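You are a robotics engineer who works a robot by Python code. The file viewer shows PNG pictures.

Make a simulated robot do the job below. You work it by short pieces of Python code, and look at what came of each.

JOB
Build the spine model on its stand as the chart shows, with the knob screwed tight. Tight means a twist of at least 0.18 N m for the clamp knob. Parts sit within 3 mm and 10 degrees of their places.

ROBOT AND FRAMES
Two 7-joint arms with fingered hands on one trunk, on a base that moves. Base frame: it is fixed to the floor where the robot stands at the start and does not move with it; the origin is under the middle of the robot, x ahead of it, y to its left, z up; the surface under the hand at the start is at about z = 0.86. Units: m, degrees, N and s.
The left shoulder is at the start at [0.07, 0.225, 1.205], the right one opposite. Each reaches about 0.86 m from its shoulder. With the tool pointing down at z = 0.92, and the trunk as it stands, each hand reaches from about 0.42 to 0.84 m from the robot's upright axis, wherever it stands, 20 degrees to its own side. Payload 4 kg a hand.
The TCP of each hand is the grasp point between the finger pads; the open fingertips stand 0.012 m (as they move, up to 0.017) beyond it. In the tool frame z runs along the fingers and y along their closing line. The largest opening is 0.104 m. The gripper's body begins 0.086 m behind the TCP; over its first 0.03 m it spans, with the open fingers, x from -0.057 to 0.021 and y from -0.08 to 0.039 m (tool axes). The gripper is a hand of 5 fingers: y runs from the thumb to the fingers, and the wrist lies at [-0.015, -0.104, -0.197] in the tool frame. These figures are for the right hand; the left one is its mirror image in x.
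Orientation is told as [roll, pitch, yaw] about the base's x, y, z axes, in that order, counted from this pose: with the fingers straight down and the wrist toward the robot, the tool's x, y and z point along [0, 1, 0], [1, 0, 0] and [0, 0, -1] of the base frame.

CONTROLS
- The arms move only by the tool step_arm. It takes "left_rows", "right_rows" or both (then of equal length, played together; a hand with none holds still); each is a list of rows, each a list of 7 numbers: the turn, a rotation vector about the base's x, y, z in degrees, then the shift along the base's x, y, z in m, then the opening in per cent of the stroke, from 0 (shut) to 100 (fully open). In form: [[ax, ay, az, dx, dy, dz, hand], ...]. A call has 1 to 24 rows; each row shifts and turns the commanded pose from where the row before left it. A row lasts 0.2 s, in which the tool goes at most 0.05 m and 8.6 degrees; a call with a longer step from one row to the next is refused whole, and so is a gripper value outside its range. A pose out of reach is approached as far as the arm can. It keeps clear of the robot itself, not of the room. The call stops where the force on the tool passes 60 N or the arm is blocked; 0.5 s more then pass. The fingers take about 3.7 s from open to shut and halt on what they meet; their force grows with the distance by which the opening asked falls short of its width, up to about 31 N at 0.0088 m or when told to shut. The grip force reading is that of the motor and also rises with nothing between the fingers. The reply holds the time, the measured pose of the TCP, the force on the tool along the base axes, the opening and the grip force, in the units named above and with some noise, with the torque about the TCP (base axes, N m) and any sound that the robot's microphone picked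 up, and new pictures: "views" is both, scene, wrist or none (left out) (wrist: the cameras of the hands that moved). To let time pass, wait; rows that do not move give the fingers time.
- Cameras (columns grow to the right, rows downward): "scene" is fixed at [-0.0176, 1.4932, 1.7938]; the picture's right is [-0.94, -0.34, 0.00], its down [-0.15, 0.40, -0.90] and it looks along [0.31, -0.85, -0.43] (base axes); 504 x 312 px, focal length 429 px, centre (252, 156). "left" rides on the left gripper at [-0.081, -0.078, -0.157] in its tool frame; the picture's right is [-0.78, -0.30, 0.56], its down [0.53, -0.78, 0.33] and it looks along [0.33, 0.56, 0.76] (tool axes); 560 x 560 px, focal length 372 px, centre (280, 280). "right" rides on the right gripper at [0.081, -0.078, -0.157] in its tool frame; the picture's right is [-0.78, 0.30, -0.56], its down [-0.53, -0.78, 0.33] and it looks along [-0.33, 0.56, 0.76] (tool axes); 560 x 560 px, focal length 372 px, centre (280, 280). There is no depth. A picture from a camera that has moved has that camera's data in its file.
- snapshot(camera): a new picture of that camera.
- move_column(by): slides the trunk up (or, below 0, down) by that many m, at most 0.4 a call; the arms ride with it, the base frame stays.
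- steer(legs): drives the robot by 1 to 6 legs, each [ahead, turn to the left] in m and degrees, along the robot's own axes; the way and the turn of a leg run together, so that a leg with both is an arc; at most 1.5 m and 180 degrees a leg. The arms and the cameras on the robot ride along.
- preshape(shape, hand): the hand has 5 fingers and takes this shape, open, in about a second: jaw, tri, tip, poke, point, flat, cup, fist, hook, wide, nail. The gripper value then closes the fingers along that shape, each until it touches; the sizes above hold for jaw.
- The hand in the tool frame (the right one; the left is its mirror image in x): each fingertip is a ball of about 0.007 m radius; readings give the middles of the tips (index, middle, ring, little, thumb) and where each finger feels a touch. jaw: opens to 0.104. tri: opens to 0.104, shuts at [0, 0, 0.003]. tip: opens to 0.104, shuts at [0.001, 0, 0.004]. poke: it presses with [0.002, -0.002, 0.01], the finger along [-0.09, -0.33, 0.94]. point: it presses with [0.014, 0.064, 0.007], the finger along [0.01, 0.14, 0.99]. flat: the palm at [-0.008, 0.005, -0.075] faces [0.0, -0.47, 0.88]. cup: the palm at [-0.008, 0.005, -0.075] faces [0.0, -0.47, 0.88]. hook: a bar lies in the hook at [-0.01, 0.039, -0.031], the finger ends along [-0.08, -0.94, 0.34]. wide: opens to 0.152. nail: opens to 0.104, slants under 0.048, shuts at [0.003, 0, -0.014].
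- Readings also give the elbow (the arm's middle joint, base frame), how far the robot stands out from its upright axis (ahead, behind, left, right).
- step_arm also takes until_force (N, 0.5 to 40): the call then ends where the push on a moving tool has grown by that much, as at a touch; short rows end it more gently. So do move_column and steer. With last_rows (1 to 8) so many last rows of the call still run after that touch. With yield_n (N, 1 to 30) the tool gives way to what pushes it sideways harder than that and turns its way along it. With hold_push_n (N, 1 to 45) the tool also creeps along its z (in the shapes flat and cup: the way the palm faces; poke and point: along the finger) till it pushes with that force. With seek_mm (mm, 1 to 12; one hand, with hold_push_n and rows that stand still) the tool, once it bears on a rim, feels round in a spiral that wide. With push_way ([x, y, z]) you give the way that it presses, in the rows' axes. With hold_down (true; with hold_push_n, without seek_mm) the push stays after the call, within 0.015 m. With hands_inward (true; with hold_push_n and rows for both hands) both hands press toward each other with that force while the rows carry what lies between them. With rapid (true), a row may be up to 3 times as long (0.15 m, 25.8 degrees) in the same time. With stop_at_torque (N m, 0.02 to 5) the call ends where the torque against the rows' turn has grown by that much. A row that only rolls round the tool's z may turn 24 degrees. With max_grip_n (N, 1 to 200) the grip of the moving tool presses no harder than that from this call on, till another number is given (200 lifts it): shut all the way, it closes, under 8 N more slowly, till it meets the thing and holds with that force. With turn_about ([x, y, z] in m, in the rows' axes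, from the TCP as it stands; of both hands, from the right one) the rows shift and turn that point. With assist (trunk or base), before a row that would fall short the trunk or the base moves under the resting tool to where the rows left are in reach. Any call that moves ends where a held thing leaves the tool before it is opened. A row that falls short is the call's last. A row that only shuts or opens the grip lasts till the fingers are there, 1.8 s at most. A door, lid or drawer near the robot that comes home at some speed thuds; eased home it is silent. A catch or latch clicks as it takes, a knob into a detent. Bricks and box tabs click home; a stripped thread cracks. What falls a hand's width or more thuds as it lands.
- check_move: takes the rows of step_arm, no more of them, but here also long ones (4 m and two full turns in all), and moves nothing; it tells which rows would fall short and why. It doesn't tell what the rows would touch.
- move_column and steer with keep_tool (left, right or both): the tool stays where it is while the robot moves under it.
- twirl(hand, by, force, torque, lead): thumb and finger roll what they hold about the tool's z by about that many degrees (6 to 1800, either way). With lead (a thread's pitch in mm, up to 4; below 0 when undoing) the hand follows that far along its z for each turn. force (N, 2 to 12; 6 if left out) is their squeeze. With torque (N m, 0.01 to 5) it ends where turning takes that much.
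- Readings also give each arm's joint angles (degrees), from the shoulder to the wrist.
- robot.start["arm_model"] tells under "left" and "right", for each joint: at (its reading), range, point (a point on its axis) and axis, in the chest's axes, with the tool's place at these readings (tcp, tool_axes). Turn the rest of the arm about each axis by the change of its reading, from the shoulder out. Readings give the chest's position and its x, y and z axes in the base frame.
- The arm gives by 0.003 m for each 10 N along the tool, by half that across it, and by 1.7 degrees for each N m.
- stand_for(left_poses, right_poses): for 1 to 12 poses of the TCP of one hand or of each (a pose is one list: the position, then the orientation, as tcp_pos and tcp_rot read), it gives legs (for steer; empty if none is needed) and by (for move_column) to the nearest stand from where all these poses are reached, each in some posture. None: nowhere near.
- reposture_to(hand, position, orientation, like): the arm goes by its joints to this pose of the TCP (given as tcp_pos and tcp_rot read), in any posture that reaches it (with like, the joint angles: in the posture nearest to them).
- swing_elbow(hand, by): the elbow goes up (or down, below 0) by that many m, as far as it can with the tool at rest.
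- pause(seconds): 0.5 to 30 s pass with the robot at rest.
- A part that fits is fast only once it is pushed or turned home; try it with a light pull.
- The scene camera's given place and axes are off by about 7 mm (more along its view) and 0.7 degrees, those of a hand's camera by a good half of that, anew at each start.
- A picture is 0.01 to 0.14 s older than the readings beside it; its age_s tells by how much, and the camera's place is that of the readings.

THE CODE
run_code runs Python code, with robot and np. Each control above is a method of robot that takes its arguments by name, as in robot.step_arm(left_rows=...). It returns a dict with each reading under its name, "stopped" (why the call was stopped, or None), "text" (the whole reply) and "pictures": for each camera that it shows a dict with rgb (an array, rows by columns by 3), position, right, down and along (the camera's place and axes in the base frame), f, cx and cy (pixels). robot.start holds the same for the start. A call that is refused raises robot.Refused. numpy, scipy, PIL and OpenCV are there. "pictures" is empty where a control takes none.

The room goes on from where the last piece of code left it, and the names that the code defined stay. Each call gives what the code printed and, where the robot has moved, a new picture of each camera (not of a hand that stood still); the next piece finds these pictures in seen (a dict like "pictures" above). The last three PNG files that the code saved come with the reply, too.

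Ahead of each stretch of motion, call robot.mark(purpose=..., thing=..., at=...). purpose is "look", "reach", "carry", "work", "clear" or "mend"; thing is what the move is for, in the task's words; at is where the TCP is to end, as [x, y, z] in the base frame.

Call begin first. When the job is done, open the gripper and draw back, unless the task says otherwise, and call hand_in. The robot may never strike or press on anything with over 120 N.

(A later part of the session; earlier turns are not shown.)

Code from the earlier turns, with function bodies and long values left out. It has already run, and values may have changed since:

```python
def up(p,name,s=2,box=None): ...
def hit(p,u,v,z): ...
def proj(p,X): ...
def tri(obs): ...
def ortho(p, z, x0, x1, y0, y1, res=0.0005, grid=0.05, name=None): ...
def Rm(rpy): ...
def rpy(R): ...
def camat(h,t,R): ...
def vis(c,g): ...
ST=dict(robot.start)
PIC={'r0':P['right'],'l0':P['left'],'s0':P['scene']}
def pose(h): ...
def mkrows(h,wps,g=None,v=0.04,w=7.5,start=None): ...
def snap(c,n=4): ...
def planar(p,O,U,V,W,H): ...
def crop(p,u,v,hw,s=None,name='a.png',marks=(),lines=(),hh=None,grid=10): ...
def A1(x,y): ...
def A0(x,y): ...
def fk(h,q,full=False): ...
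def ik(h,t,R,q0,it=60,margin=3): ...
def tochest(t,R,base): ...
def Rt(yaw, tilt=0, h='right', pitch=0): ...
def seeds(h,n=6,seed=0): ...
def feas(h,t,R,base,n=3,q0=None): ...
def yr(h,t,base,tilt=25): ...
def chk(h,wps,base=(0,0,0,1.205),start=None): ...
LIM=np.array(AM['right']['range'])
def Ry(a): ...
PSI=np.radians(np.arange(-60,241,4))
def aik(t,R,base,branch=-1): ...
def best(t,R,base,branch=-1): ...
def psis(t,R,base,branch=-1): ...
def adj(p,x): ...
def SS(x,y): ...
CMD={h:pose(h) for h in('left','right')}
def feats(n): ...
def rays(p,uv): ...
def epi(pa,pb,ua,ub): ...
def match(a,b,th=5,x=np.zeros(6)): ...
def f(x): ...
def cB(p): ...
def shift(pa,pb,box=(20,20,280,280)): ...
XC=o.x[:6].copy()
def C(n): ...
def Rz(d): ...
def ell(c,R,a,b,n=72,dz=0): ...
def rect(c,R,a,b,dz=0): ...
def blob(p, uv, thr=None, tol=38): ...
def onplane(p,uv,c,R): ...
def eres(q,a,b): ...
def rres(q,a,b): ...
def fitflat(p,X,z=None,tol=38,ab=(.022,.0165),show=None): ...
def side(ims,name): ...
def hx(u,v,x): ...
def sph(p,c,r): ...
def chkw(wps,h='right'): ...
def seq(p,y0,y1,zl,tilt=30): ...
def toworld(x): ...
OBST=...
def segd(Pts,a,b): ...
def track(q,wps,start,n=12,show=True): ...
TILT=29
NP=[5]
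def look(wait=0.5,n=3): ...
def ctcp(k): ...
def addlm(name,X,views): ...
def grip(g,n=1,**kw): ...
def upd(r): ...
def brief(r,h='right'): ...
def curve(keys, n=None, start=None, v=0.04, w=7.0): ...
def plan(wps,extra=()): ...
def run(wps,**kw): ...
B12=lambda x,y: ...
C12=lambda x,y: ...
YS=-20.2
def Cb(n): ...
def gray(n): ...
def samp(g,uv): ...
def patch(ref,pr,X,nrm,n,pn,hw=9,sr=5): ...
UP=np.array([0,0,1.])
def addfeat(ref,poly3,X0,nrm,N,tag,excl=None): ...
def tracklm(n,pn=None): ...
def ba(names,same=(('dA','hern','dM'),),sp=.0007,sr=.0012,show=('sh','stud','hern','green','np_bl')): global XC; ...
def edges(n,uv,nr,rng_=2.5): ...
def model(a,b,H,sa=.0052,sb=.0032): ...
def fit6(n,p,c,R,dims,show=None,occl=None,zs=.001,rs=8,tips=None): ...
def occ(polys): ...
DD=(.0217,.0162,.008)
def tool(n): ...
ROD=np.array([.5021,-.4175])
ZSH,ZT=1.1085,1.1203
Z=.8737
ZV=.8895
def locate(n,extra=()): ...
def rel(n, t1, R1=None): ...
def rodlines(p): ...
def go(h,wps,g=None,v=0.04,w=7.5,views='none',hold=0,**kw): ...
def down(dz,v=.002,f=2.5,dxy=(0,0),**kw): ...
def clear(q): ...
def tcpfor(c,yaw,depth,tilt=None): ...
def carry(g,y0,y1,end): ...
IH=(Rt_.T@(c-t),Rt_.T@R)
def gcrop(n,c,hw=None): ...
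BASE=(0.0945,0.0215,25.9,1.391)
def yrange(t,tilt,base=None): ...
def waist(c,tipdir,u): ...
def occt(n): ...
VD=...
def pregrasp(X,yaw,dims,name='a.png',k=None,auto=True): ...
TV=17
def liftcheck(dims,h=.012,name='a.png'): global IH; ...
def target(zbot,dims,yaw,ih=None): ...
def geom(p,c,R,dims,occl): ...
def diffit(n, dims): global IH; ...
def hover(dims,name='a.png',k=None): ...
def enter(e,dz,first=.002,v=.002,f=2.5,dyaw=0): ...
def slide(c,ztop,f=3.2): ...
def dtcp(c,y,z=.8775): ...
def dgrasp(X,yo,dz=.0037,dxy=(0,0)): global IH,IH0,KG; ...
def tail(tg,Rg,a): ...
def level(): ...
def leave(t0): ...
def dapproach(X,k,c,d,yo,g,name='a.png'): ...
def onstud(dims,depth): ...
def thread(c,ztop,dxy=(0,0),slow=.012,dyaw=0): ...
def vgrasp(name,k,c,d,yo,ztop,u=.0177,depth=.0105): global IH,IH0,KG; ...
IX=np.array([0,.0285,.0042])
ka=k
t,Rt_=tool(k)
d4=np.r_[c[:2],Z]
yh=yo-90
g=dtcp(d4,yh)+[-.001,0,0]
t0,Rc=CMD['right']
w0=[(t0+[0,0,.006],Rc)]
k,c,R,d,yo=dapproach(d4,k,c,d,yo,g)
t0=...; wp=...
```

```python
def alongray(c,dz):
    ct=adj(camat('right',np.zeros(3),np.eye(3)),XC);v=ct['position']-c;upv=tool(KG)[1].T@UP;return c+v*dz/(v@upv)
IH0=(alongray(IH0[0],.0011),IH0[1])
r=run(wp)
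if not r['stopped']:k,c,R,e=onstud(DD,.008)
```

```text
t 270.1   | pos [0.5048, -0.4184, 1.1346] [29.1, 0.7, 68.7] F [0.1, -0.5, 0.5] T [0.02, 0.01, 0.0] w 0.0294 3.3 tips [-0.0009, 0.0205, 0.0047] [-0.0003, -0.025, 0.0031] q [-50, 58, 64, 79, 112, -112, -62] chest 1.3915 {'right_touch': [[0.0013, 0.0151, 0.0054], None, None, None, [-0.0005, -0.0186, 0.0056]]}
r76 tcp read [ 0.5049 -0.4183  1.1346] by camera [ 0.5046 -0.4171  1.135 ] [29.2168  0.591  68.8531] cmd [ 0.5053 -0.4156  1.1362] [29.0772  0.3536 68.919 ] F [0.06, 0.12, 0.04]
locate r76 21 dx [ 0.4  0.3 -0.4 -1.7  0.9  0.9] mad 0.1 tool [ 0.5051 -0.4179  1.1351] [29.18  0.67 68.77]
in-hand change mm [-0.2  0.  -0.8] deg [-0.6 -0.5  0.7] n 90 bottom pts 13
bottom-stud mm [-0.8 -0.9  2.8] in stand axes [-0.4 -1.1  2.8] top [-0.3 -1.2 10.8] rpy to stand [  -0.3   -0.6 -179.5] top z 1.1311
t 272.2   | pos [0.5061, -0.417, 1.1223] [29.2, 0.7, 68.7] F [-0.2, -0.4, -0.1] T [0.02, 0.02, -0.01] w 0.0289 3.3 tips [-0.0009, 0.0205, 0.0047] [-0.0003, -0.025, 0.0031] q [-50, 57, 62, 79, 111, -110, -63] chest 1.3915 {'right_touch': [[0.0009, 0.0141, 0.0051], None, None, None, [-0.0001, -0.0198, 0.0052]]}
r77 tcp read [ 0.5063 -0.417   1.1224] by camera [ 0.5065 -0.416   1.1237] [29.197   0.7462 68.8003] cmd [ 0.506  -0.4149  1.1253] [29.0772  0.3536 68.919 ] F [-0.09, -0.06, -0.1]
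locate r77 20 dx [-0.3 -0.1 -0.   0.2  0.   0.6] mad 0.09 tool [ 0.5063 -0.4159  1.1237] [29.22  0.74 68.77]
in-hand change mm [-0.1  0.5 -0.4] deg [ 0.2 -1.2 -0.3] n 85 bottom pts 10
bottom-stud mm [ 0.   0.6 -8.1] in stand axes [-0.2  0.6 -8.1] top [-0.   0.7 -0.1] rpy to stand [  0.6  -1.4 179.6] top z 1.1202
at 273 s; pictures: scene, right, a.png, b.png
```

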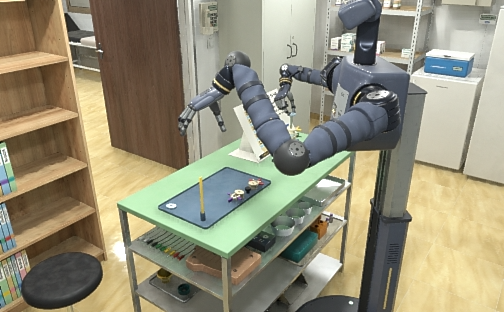

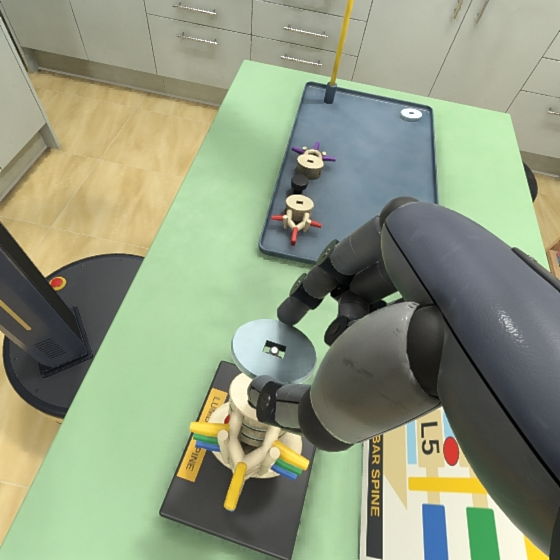

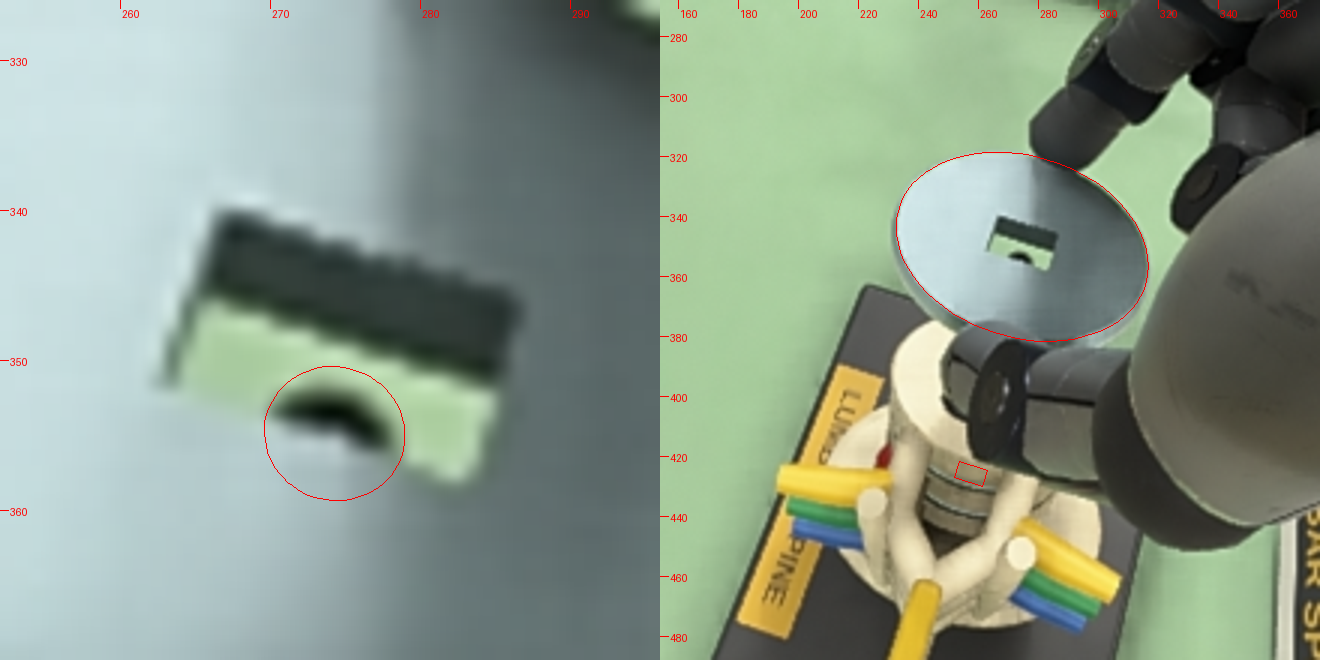

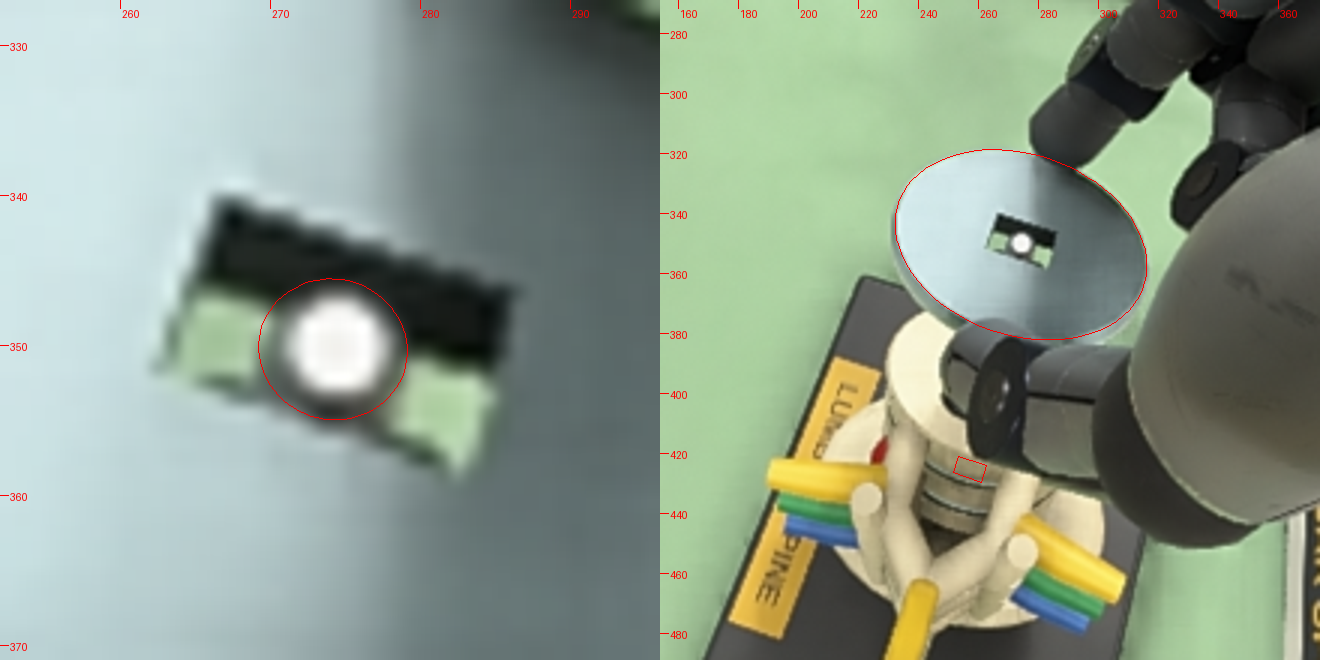

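```python
r=thread(c,1.0495,(-.0001,-.0004))
k,c,R,e=hover(DD);brief(ST)
```

```text
t 278.0 STOP: stopped in row 17 (right hand): the force on the tool changed by as much as was asked; the commanded pose now  | pos [0.5067, -0.4157, 1.0518] [29.2, 0.7, 68.7] F [-0.3, -0.3, 1.1] T [-0.03, 0.0, -0.04] w 0.0282 2.7 tips [-0.0002, 0.0187, 0.0042] [0.0015, -0.0249, 0.0031] q [-45, 56, 50, 73, 108, -104, -71] chest 1.3922 {'right_touch': [[0.0012, 0.0141, 0.0035], None, None, None, [0.0012, -0.0197, 0.0054]], 'stopped in row 17 (right hand)': "the force on the tool changed by as much as was asked; the commanded pose now lies on the row's line, as far along as the tool got"}
r78 tcp read [ 0.5066 -0.4157  1.0518] by camera [ 0.5057 -0.4161  1.0534] [29.2577  0.7581 68.8038] cmd [ 0.5059 -0.4153  1.0518] [29.0772  0.3536 68.919 ] F [-0.09, -0.21, 1.55]
locate r78 14 dx [ 0.7  0.7  0.2 -0.4  0.9  0.8] mad 0.13 tool [ 0.5065 -0.4168  1.0529] [29.24  0.77 68.74]
in-hand change mm [0.4 0.7 0.3] deg [ 0.7 -0.6 -2.2] n 77 bottom pts 11
bottom-stud mm [ -0.2  -0.3 -78.2] in stand axes [ -0.1  -0.3 -78.2] top [ -0.   -0.2 -70.2] rpy to stand [  1.1  -0.8 177.6] top z 1.0501
t 278.5   | pos [0.5066, -0.4157, 1.0518] [29.2, 0.7, 68.7] F [-0.09, -0.21, 1.55] T [0.01, 0.0, -0.02] w 0.0282 3.4 tips [-0.0002, 0.0187, 0.0042] [0.0015, -0.0249, 0.0031] q [-45, 56, 50, 73, 108, -104, -71] chest 1.3923 {'right_touch': [[0.0006, 0.0146, 0.0041], None, None, None, [0.0014, -0.0195, 0.0054]]}
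at 279 s; pictures: scene, right, a.png
```

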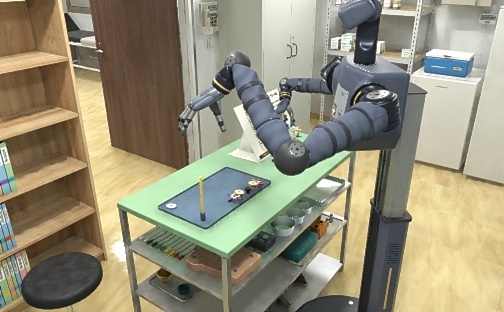

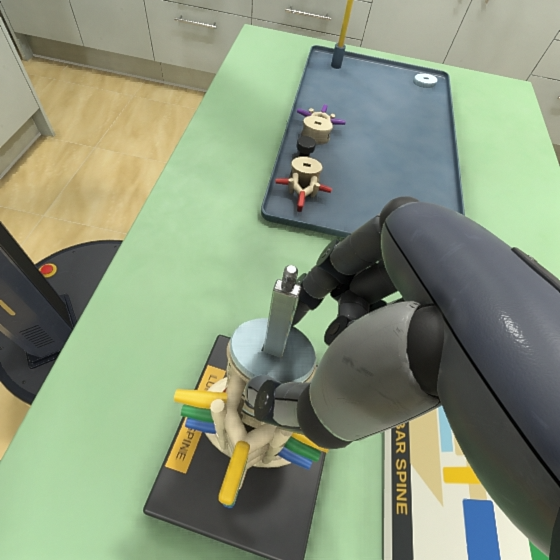

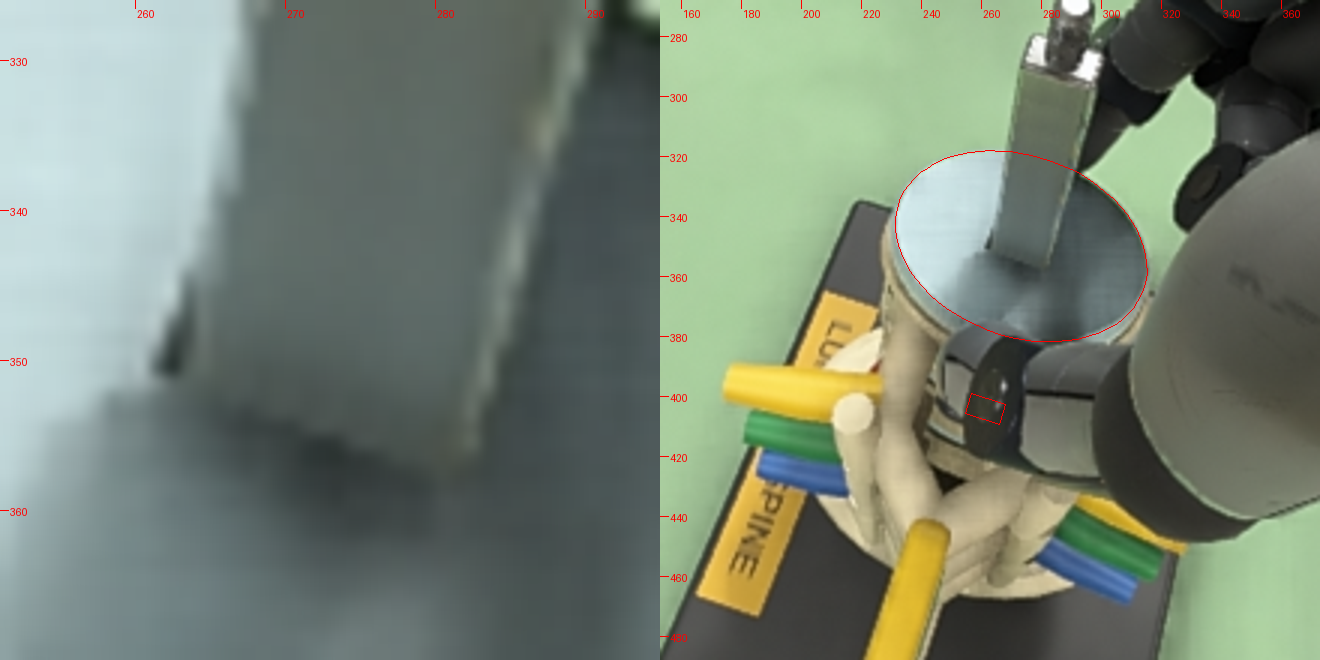

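```python
import inspect
t0,Rc=CMD['right']
Xp=np.array([.607,.007,ZV]);tipd=70.4
g=tcpfor(waist(Xp,tipd,.0177),tipd+90,.0105,TV);print(g)
w0=[(t0+[.001,0,.01],Rc)]
keys=[([.54,-.432,1.112],70,TILT),([.61,-.32,1.135],88,27),([.635,-.12,1.05],128,21),(g+[0,-.012,.055],157,TV),(g+[0,0,.031],tipd+90,TV)]
wps=w0+curve(keys,start=w0[-1])
plan(wps,[(g,Rt(tipd+90,TV))])
print(OBST)
for p in [g,g+[0,0,.05],[.64,-.05,1.0],[.66,-.12,1.06],[.66,-.2,1.12],[.61,-.34,1.16]]:print(np.round(p,3),yrange(p,TV))
```

```text
[0.6133 0.0247 0.8826]
rows 20 ok False end [ -65.  146.   13.  103.  163.  -33. -132.] margin [ 1.  1. 93. 41.  1.  5. 40.] {'rod': 0.077, 'chart': 0.118, 'nerve': 0.255, 'cam': 0.093, 'h_rod': 0.017, 'h_chart': 0.11, 'h_nerve': 0.206}
every row is in reach
{'rod': array([[ 0.503 , -0.418 ,  0.94  ],
       [ 0.503 , -0.418 ,  0.9497],
       [ 0.503 , -0.418 ,  0.9595],
       [ 0.503 , -0.418 ,  0.9692],
       [ 0.503 , -0.418 ,  0.9789],
       [ 0.503 , -0.418 ,  0.9887],
       [ 0.503 , -0.418 ,  0.9984],
       [ 0.503 , -0.418 ,  1.0082],
       [ 0.503 , -0.418 ,  1.0179],
       [ 0.503 , -0.418 ,  1.0276],
       [ 0.503 , -0.418 ,  1.0374],
       [ 0.503 , -0.418 ,  1.0471],
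       [ 0.503 , -0.418 ,  1.0568],
       [ 0.503 , -0.418 ,  1.0666],
       [ 0.503 , -0.418 ,  1.0763],
       [ 0.503 , -0.418 ,  1.0861],
       [ 0.503 , -0.418 ,  1.0958],
       [ 0.503 , -0.418 ,  1.1055],
       [ 0.503 , -0.418 ,  1.1153],
       [ 0.503 , -0.418 ,  1.125 ]]), 'chart': array([[ 0.646 , -0.3435,  0.862 ],
       [ 0.6535, -0.3452,  0.8759],
       [ 0.6611, -0.3468,  0.8899],
       ...,
       [ 0.6809, -0.7902,  1.0991],
       [ 0.6885, -0.7918,  1.1131],
       [ 0.696 , -0.7935,  1.127 ]], shape=(500, 3)), 'nerve': array([[0.672 , 0.225 , 0.87  ],
       [0.672 , 0.225 , 0.8797],
       [0.672 , 0.225 , 0.8894],
       [0.672 , 0.225 , 0.8991],
       [0.672 , 0.225 , 0.9087],
       [0.672 , 0.225 , 0.9184],
       [0.672 , 0.225 , 0.9281],
       [0.672 , 0.225 , 0.9378],
       [0.672 , 0.225 , 0.9475],
       [0.672 , 0.225 , 0.9572],
       [0.672 , 0.225 , 0.9668],
       [0.672 , 0.225 , 0.9765],
       [0.672 , 0.225 , 0.9862],
       [0.672 , 0.225 , 0.9959],
       [0.672 , 0.225 , 1.0056],
       [0.672 , 0.225 , 1.0153],
       [0.672 , 0.225 , 1.0249],
       [0.672 , 0.225 , 1.0346],
       [0.672 , 0.225 , 1.0443],
       [0.672 , 0.225 , 1.054 ]])}
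[0.613 0.025 0.883]  27  26  25  25  20  16  12  18  25  32  40  39  40  42  45  51  57  65  60  52  45  39  34  30
[0.613 0.025 0.933]  27  25  24  24  22  18  14  14  20  27  33  31  31  33  37  42  49  56  58  51  45  39  34  30
[ 0.64 -0.05  1.  ]  23  22  21  20  20  16  10  13  19  24  21  21  23  26  32  38  45  52  51  45  39  34  29  26
[ 0.66 -0.12  1.06]  19  18  18  17  15   9   8  13  17  17  16  17  20  25  31  39  46  50  43  37  32  28  24  21
[ 0.66 -0.2   1.12]  13  11  11  12   8   7  10  14  13  11  12  15  20  26  33  41  44  42  35  30  24  19  16  13
[ 0.61 -0.34  1.16]  21  18  14  14  15  17  12   9   8  10  14  19  26  33  35  32  37  31  25  23  20  20  22  23
at 279 s; pictures: scene
```

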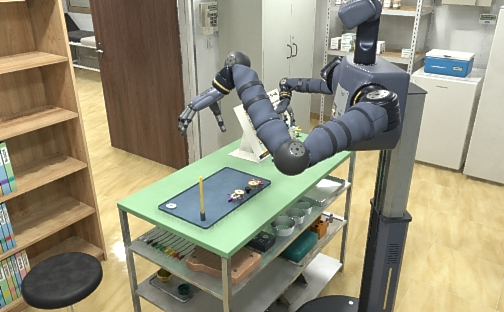

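```python
print(LIM.tolist(),ST['right_joint angles'],np.degrees(PSI[[0,-1]]),len(PSI))
for p,R in [CMD['right']]+wps+[(g,Rt(tipd+90,TV))]:print(p.round(3),rpy(R).round(),psis(p,R,BASE),best(p,R,BASE))
```

```text
[[-66.0, 170.0], [-23.0, 147.0], [-147.0, 147.0], [2.0, 144.0], [-164.0, 164.0], [-115.0, 115.0], [-172.0, 172.0]] [-44.7, 56.5, 49.8, 72.6, 108.4, -103.8, -71.2] [-60. 240.] 76
[ 0.506 -0.415  1.052] [29.  0. 69.] ...............................+++###############++.........++############## (21, 116, array([  94.,  109., -126.,   73.,  140.,  -84.,  -85.]))
[ 0.507 -0.415  1.062] [29.  0. 69.] ...............................+++###############++.........++############## (24, 116, array([  91.,  109., -122.,   74.,  140.,  -84.,  -84.]))
[ 0.516 -0.424  1.079] [29.  0. 69.] ................................+++#############++..........+++############# (26, 112, array([  93.,  109., -120.,   71.,  138.,  -88.,  -82.]))
[ 0.535 -0.432  1.108] [29.  0. 70.] ................................++++############++..........+++###########++ (23, 112, array([  86.,  106., -112.,   68.,  140.,  -92.,  -82.]))
[ 0.554 -0.425  1.119] [29.  0. 72.] .................................++++##########+++..........++###########+++ (21, 112, array([  82.,  103., -107.,   65.,  141.,  -94.,  -82.]))
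[ 0.576 -0.397  1.127] [28.  0. 76.] .................................++++##########+++..........++###########+++ (22, 112, array([ 72.,  99., -96.,  67., 142., -93., -81.]))
[ 0.596 -0.36   1.133] [28.  0. 82.] ................................++++###########++...........++###########+++ (22, 112, array([ 48.,  96., -72.,  70., 142., -92., -81.]))
[ 0.609 -0.324  1.135] [27.  0. 87.] ................................++++###########+++..........++##+#########++ (23, 108, array([ 22.,  93., -42.,  73., 139., -92., -79.]))
[ 0.616 -0.293  1.133] [26.  0. 93.] ................................+++############+++..........++++++########++ (22, 112, array([-35.,  96.,  12.,  75., 142., -89., -81.]))
[ 0.621 -0.263  1.125] [26.  0. 99.] ................................+++########+####++..........++++++++#######+ (23, 104, array([  89.,   84., -107.,   76.,  134.,  -92.,  -78.]))
[ 0.626 -0.232  1.112] [ 25.   0. 105.] ...............................++++#########+++#++..........++....+++####### (26, 108, array([  97.,   79., -118.,   77.,  136.,  -89.,  -82.]))
[ 0.63  -0.201  1.097] [ 24.  -0. 111.] ...............................+++###########+.++++................+++###### (27, 108, array([  90.,   74., -112.,   77.,  135.,  -88.,  -84.]))
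[ 0.633 -0.17   1.08 ] [ 23.   0. 117.] ...............................+++############+.....................+++##### (28, 108, array([  86.,   69., -109.,   76.,  133.,  -87.,  -86.]))
[ 0.635 -0.141  1.062] [ 22.   0. 124.] ...............................+++#############+.....................++##### (29, 108, array([  83.,   63., -108.,   75.,  132.,  -86.,  -89.]))
[ 0.635 -0.112  1.045] [ 21.   0. 130.] ..............................++++#############++....................+++#### (30, 112, array([  85.,   57., -114.,   73.,  134.,  -84.,  -93.]))
[ 0.631 -0.083  1.027] [ 20.   0. 136.] ..............................+++###############++....................++#### (32, 112, array([  83.,   52., -113.,   72.,  132.,  -83.,  -96.]))
[ 0.626 -0.054  1.006] [ 19.   0. 142.] .............................++++###############++....................++###+ (33, 112, array([  80.,   46., -113.,   70.,  131.,  -82.,  -98.]))
[ 0.619 -0.027  0.982] [ 18.   0. 148.] .............................+++#################+....................++#+++ (34, 112, array([  78.,   40., -113.,   67.,  130.,  -81., -102.]))
[ 0.615 -0.002  0.957] [ 17.  -0. 153.] ............................+++##################++...................++++++ (34, 112, array([  75.,   34., -113.,   62.,  128.,  -81., -106.]))
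[0.613 0.017 0.93 ] [ 17.   0. 158.] ..........................+++++##################++...................++++++ (32, 112, array([  72.,   28., -113.,   54.,  127.,  -83., -111.]))
[0.613 0.025 0.914] [ 17.   0. 160.] .........................+++++###################++...................++++++ (31, 112, array([  70.,   24., -113.,   49.,  126.,  -84., -114.]))
[0.613 0.025 0.883] [ 17.   0. 160.] ++++................++++++++######################++..................++##++ (31, 112, array([  65.,   20., -112.,   40.,  126.,  -84., -118.]))
at 279 s; pictures: none, as the robot has not moved
```

```python
tgp=tcpfor(waist(np.r_[ROD,ZT+.031],YS-90,.0177),YS,.0105,TV)
back=curve([([.63,.0,.97],150,TV),([.66,-.11,1.08],100,TV),([.61,-.33,1.165],20,TV),(tgp+[.012,.002,.01],YS,TV)],start=(g,Rt(160.4,TV)))
print(len(back));txt=chkw(wps[1::2]+[(g,Rt(160.4,TV))]+back[2::3]+[back[-1]]);print(txt)
for p,R in back[::2]:print(p.round(3),rpy(R).round(),psis(p,R,BASE))
if txt.startswith('every'):
    robot.mark(purpose='clear',thing='fourth disc',at=[.54,-.432,1.112])
    grip(42)
    run(wps[:3])
    robot.mark(purpose='reach',thing='L2 vertebra (purple)',at=g.tolist())
    run([(p,R,50) for p,R in wps[3:]])
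    k,c,R,d,yo=pregrasp(Xp,tipd+90,VD['purple'])
    up(PIC[k],'b.png',2)
```

```text
31
every row is in reach
[0.617 0.02  0.902] [ 17.   0. 159.] .......................++++++####################++...................++#+++
[0.629 0.001 0.968] [ 17.   0. 150.] ...........................++++##################++...................++#+++
[ 0.64  -0.022  1.006] [ 17.   0. 140.] ............................+++##################+....................++###+
[ 0.649 -0.049  1.035] [ 17.   0. 127.] ...........................+++##################++....................++####
[ 0.657 -0.078  1.059] [ 17.   0. 114.] ..........................+++##################++....................+++####
[ 0.66  -0.108  1.079] [ 17.   0. 101.] .........................+++##################+..........+..........+++#####
[ 0.659 -0.139  1.097] [17. -0. 89.] ........................++##################++++........+++........+++######
[ 0.655 -0.172  1.116] [17.  0. 76.] .......................++#####################++.......++++++...++++########
[ 0.648 -0.207  1.133] [17. -0. 64.] ......................+++#####################++......++##+++++++###########
[ 0.639 -0.243  1.147] [17.  0. 51.] .....................+++######################++......+#####################
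[ 0.629 -0.278  1.158] [17.  0. 39.] .....................++########################+.....+######################
[ 0.617 -0.313  1.164] [17.  0. 26.] ....................+++########################+.....+#####++###############
[ 0.602 -0.346  1.165] [17.  0. 14.] ...................+++##########################+...+######+++##############
[ 0.574 -0.378  1.164] [17.  0.  2.] ...................++##########+++++############+...#####++++++#############
[ 0.537 -0.41   1.16 ] [ 17.   0. -11.] ..................+++##########++......+++++++++++.++++++++++++++###########
[ 0.508 -0.433  1.154] [ 17.   0. -20.] ..................+++#########++.................+.+++++++++++++++##########
t 280.0   | pos [0.5066, -0.4158, 1.0513] [29.2, 0.7, 68.7] F [0.23, -0.16, 0.43] T [0.0, 0.03, 0.0] w 0.0427 0.0 tips [0.0006, 0.028, 0.0045] [0.0001, -0.0299, 0.0033] q [-45, 56, 50, 73, 108, -104, -71] chest 1.3923 {}
t 281.1   | pos [0.5352, -0.4334, 1.1067] [28.8, 0.3, 69.6] F [-1.4, 0.0, 0.3] T [-0.02, -0.02, 0.01] w 0.0438 0.0 tips [-0.0001, 0.0288, 0.0041] [0.0001, -0.0299, 0.0033] q [-44, 62, 55, 68, 110, -110, -70] chest 1.3922 {}
t 285.4   | pos [0.6122, 0.025, 0.9145] [17.2, 0.3, 160.3] F [0.6, 0.2, 0.8] T [0.01, 0.01, -0.03] w 0.0506 0.1 tips [-0.0001, 0.0332, 0.0039] [0.0006, -0.0342, 0.0025] q [50, 23, -62, 49, 84, -102, -108] chest 1.3932 {}
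r79 tcp read [0.6124 0.0252 0.9142] by camera [0.6112 0.0249 0.9157] [ 17.1291   0.3054 160.1681] cmd [0.6133 0.0247 0.9136] [ 17.    0.  160.4] F [0.01, -0.05, 0.1]
fit r79 c [0.6055 0.0054 0.8909] rpy [ -0.    0.3 160.3] normal [-0.005  0.001  1.   ] n 144 mad 0.27
a.png origin 159 271 scale 7
offset mm along/across pinch [-0.8 19.3  0. ] yaw diff 0.1 depth -21.5
at 286 s; pictures: scene, right, a.png, b.png
```

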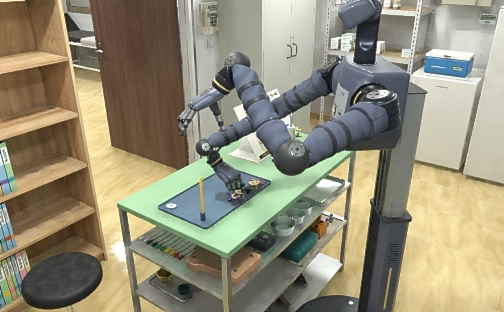

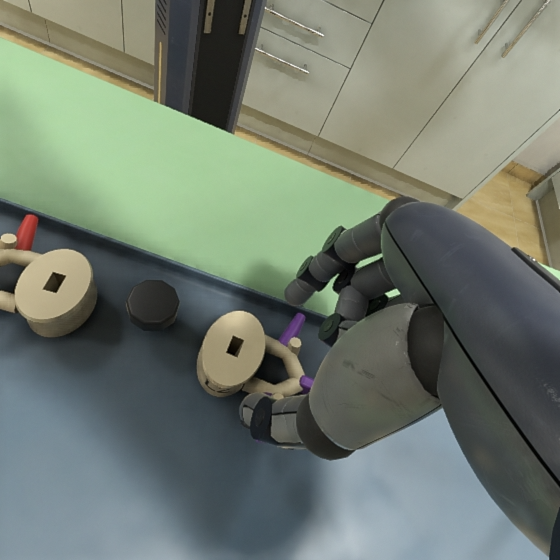

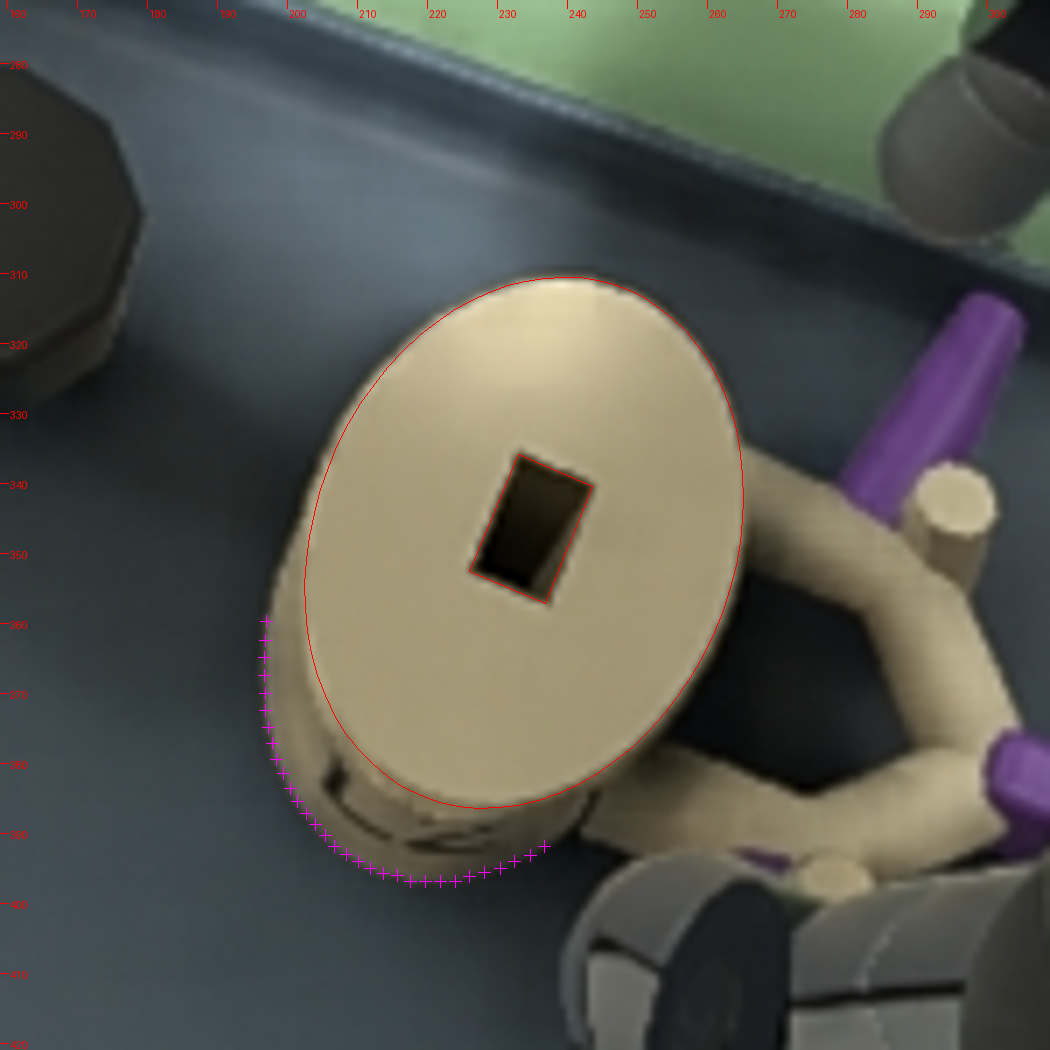

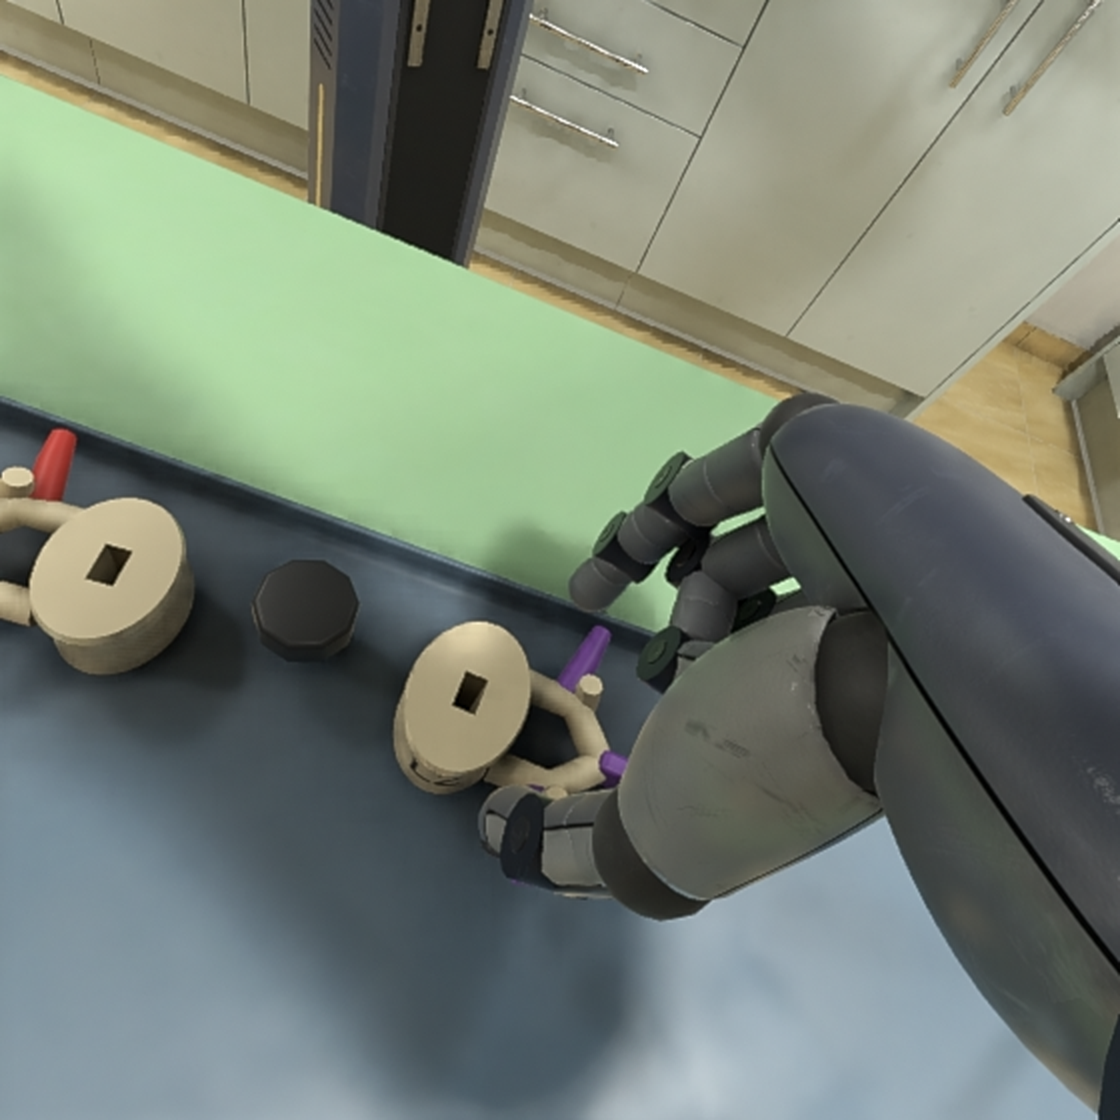

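```python
ok=vgrasp('purple',k,c,d,yo,ZV)
if ok:
    robot.mark(purpose='carry',thing='L2 vertebra (purple)',at=[.496,-.435,1.068])
    liftcheck(VD['purple']);print(diffit('r%d'%(NP[0]-1),VD['purple']))
    tg,Rg=target(ZT+.006,VD['purple'],YS,level());e=rpy(Rg);print(tg,e);a=np.array([.012,.002,.01])
    wps=curve([([.625,.01,.96],152,TV),([.66,-.11,1.08],100,TV),([.61,-.33,1.168],20,TV),(tg+a,e[2],e[0],e[1])])+tail(tg,Rg,a)
    plan(wps,[(tg-[0,0,.08],Rg)])
```

```text
t 287.7   | pos [0.6115, 0.0211, 0.8832] [17.1, 0.4, 160.1] F [0.3, -1.1, 0.0] T [-0.02, -0.04, -0.01] w 0.0506 0.0 tips [-0.0001, 0.0332, 0.0039] [0.0006, -0.0342, 0.0025] q [49, 20, -63, 41, 82, -99, -113] chest 1.3932 {}
r80 tcp read [0.6116 0.0213 0.8833] by camera [0.6107 0.0207 0.8841] [ 17.1195   0.3972 160.3053] cmd [0.6119 0.0235 0.8826] [ 17.       0.     160.4941] F [0.1, -0.25, -0.08]
fit r80 c [0.6052 0.0046 0.8904] rpy [ -0.1   0.3 160.7] normal [-0.005  0.     1.   ] n 145 mad 0.35
offset mm along/across pinch [ 0.2 16.   0. ] yaw diff 0.4 depth 9.6
t 290.1   | pos [0.6116, 0.0211, 0.8832] [17.1, 0.4, 160.1] F [0.31, 0.12, -0.05] T [-0.02, 0.02, 0.01] w 0.0327 6.7 tips [-0.0002, 0.0217, 0.0039] [-0.0004, -0.0235, 0.0036] q [49, 20, -63, 41, 82, -99, -113] chest 1.3932 {'right_touch': [[0.0005, 0.0176, 0.0048], None, None, None, [0.0001, -0.0169, 0.0033]]}
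r81 tcp read [0.6116 0.0211 0.8832] by camera [0.6106 0.0205 0.8839] [ 17.1228   0.3907 160.3009] cmd [0.6119 0.0235 0.8826] [ 17.       0.     160.4941] F [0.31, 0.12, -0.05]
fit r81 c [0.6044 0.0048 0.8903] rpy [ -0.1   0.2 159.7] normal [-0.004 -0.     1.   ] n 124 mad 0.39
offset mm along/across pinch [ 1.  15.8  0. ] yaw diff -0.6 depth 9.7
t 291.1   | pos [0.6124, 0.0225, 0.8929] [17.1, 0.4, 160.2] F [0.4, -0.6, -0.2] T [-0.02, 0.01, -0.04] w 0.0327 6.2 tips [-0.0002, 0.0217, 0.0039] [-0.0004, -0.0235, 0.0036] q [49, 21, -62, 44, 83, -100, -112] chest 1.3932 {'right_touch': [[-0.0005, 0.018, 0.004], None, None, None, [-0.0001, -0.0168, 0.0028]]}
r82 tcp read [0.6125 0.0225 0.893 ] by camera [0.6122 0.0217 0.8944] [ 17.1824   0.3122 160.2122] cmd [0.6119 0.0235 0.8946] [ 17.       0.     160.4941] F [0.34, 0.48, -0.38]
t 291.6   | pos [0.6125, 0.0225, 0.893] [17.1, 0.4, 160.2] F [0.34, 0.48, -0.38] T [0.02, 0.01, 0.06] w 0.0327 6.7 tips [-0.0002, 0.0217, 0.0039] [-0.0004, -0.0235, 0.0036] q [49, 21, -62, 44, 83, -100, -112] chest 1.3932 {'right_touch': [[-0.0005, 0.0176, 0.0047], None, None, None, [-0.0005, -0.0171, 0.0029]]}
fit r82 c [0.6056 0.0063 0.9001] rpy [ -0.5   1.9 161. ] normal [-0.034  0.002  0.999] n 126 mad 0.19
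IH [ 0.0177  0.0011 -0.0005] [ 0.018   0.0005 -0.0012]
in-hand change mm [ 0.   0.2 -0.2] deg [-0.8  0.  -0. ] n 124 bottom pts 25
(array([0.606 , 0.0059, 0.9006]), array([[-0.9373, -0.3485, -0.0079],
       [ 0.3486, -0.9372, -0.0128],
       [-0.003 , -0.0147,  0.9999]]))
[ 0.4959 -0.4332  1.1449] [ 17.8469   0.3644 -19.581 ]
rows 33 ok True end [  63.  137. -118.  117.  158.   -0.  -42.] margin [79.  2. 29. 22.  1. 11. 62.] {'rod': 0.084, 'chart': 0.159, 'nerve': 0.134, 'cam': 0.101, 'h_rod': 0.022, 'h_chart': 0.127, 'h_nerve': 0.127}
every row is in reach
at 292 s; pictures: scene, right, a.png
```

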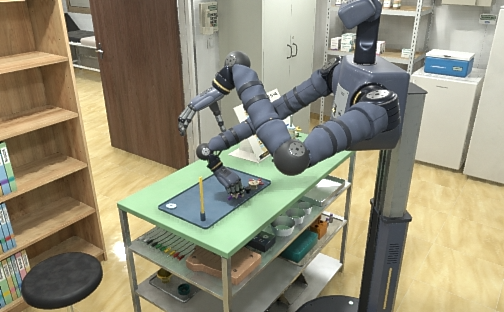

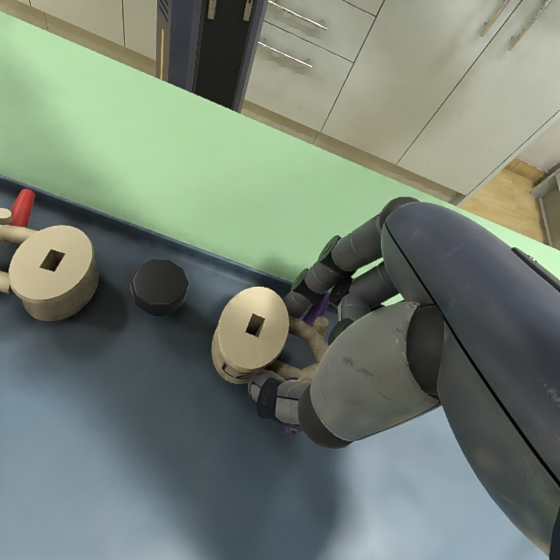

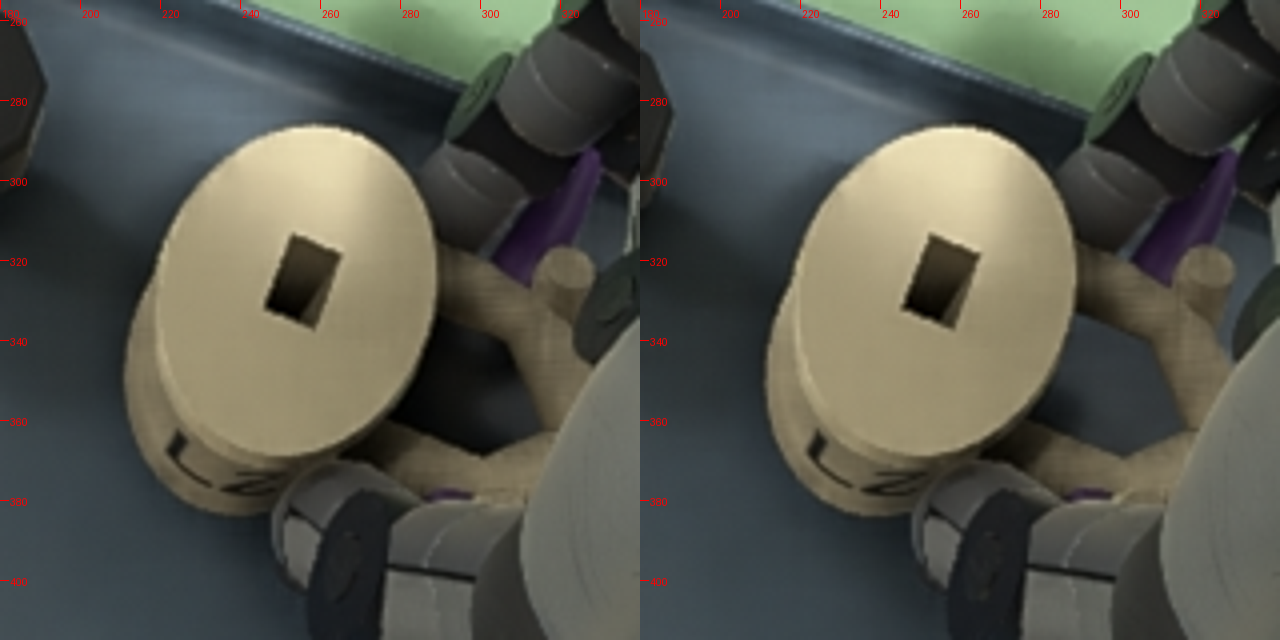

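```python
wps=curve([([.625,.01,.96],152,TV),([.66,-.11,1.08],100,TV),([.61,-.33,1.168],20,TV),(tg+a,e[2],e[0],e[1])],w=7.6)+tail(tg,Rg,a)
print(len(wps));n1=len(wps)-12
r=run(wps[:n1]);txt=chkw(wps[n1:]+[(tg-[0,0,.08],Rg)]);print(txt)
if txt.startswith('every') and not r['stopped']:
    r=run(wps[n1:])
    if not r['stopped']:k,c,R,e=onstud(VD['purple'],.007)
```

```text
31
t 295.9   | pos [0.6283, -0.2825, 1.1572] [17.1, 0.3, 38.4] F [-0.3, -0.2, -0.5] T [-0.03, 0.0, 0.02] w 0.0327 6.9 tips [-0.0002, 0.0217, 0.0039] [-0.0004, -0.0235, 0.0036] q [34, 116, -66, 105, 154, -38, -52] chest 1.3909 {'right_touch': [[-0.0002, 0.0176, 0.0041], None, None, None, [0.0, -0.0171, 0.0029]]}
every row is in reach
t 298.7   | pos [0.4954, -0.4343, 1.1446] [17.8, 0.6, -19.4] F [-0.6, 0.8, -0.1] T [0.02, 0.03, 0.03] w 0.0312 6.2 tips [0.0004, 0.0223, 0.0043] [-0.0004, -0.0235, 0.0036] q [55, 146, -104, 122, 138, -9, -15] chest 1.3922 {'right_touch': [[0.001, 0.0182, 0.0033], None, None, None, [-0.0003, -0.0172, 0.0041]]}
r83 tcp read [ 0.4954 -0.4345  1.1447] by camera [ 0.4962 -0.433   1.1455] [ 17.8424   0.6952 -19.3991] cmd [ 0.4959 -0.4332  1.1449] [ 17.8469   0.3644 -19.581 ] F [-0.27, 0.01, -0.15]
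locate r83 54 dx [ 0.5 -0.   0.4 -0.2  1.  -0.3] mad 0.08 tool [ 0.4964 -0.4338  1.1454] [ 17.79   0.68 -19.42]
in-hand change mm [-0.6 -0.  -0.9] deg [-0.6 -1.4  1.3] n 118 bottom pts 23
bottom-stud mm [ 0.2 -0.6  5.8] in stand axes [ 0.4 -0.5  5.8] top [ 0.  -0.5 30.8] rpy to stand [-0.1 -0.9  1.5] top z 1.1511
t 301.1   | pos [0.4964, -0.4338, 1.1312] [17.9, 0.6, -19.4] F [-0.1, 1.3, 0.6] T [-0.02, 0.03, 0.0] w 0.0312 6.4 tips [0.0004, 0.0223, 0.0043] [-0.0004, -0.0235, 0.0036] q [56, 144, -106, 121, 137, -8, -15] chest 1.3922 {'right_touch': [[0.0001, 0.018, 0.0035], None, None, None, [0.0009, -0.0171, 0.004]]}
r84 tcp read [ 0.4961 -0.4334  1.1311] by camera [ 0.4953 -0.4325  1.1304] [ 17.9292   0.6186 -19.2827] cmd [ 0.4957 -0.4327  1.1321] [ 17.8469   0.3644 -19.581 ] F [0.15, 0.36, -0.4]
locate r84 55 dx [ 0.2 -1.1 -0.6 -0.8  1.9  0.6] mad 0.08 tool [ 0.4958 -0.4327  1.1315] [ 17.85   0.61 -19.38]
in-hand change mm [-0.4 -0.  -0.9] deg [-0.4 -1.3  1.2] n 116 bottom pts 22
bottom-stud mm [-0.1  0.5 -8.1] in stand axes [-0.2  0.4 -8.1] top [-0.6  0.3 16.9] rpy to stand [ 0.2 -0.8  1.4] top z 1.1372
at 302 s; pictures: scene, right, a.png, b.png
```

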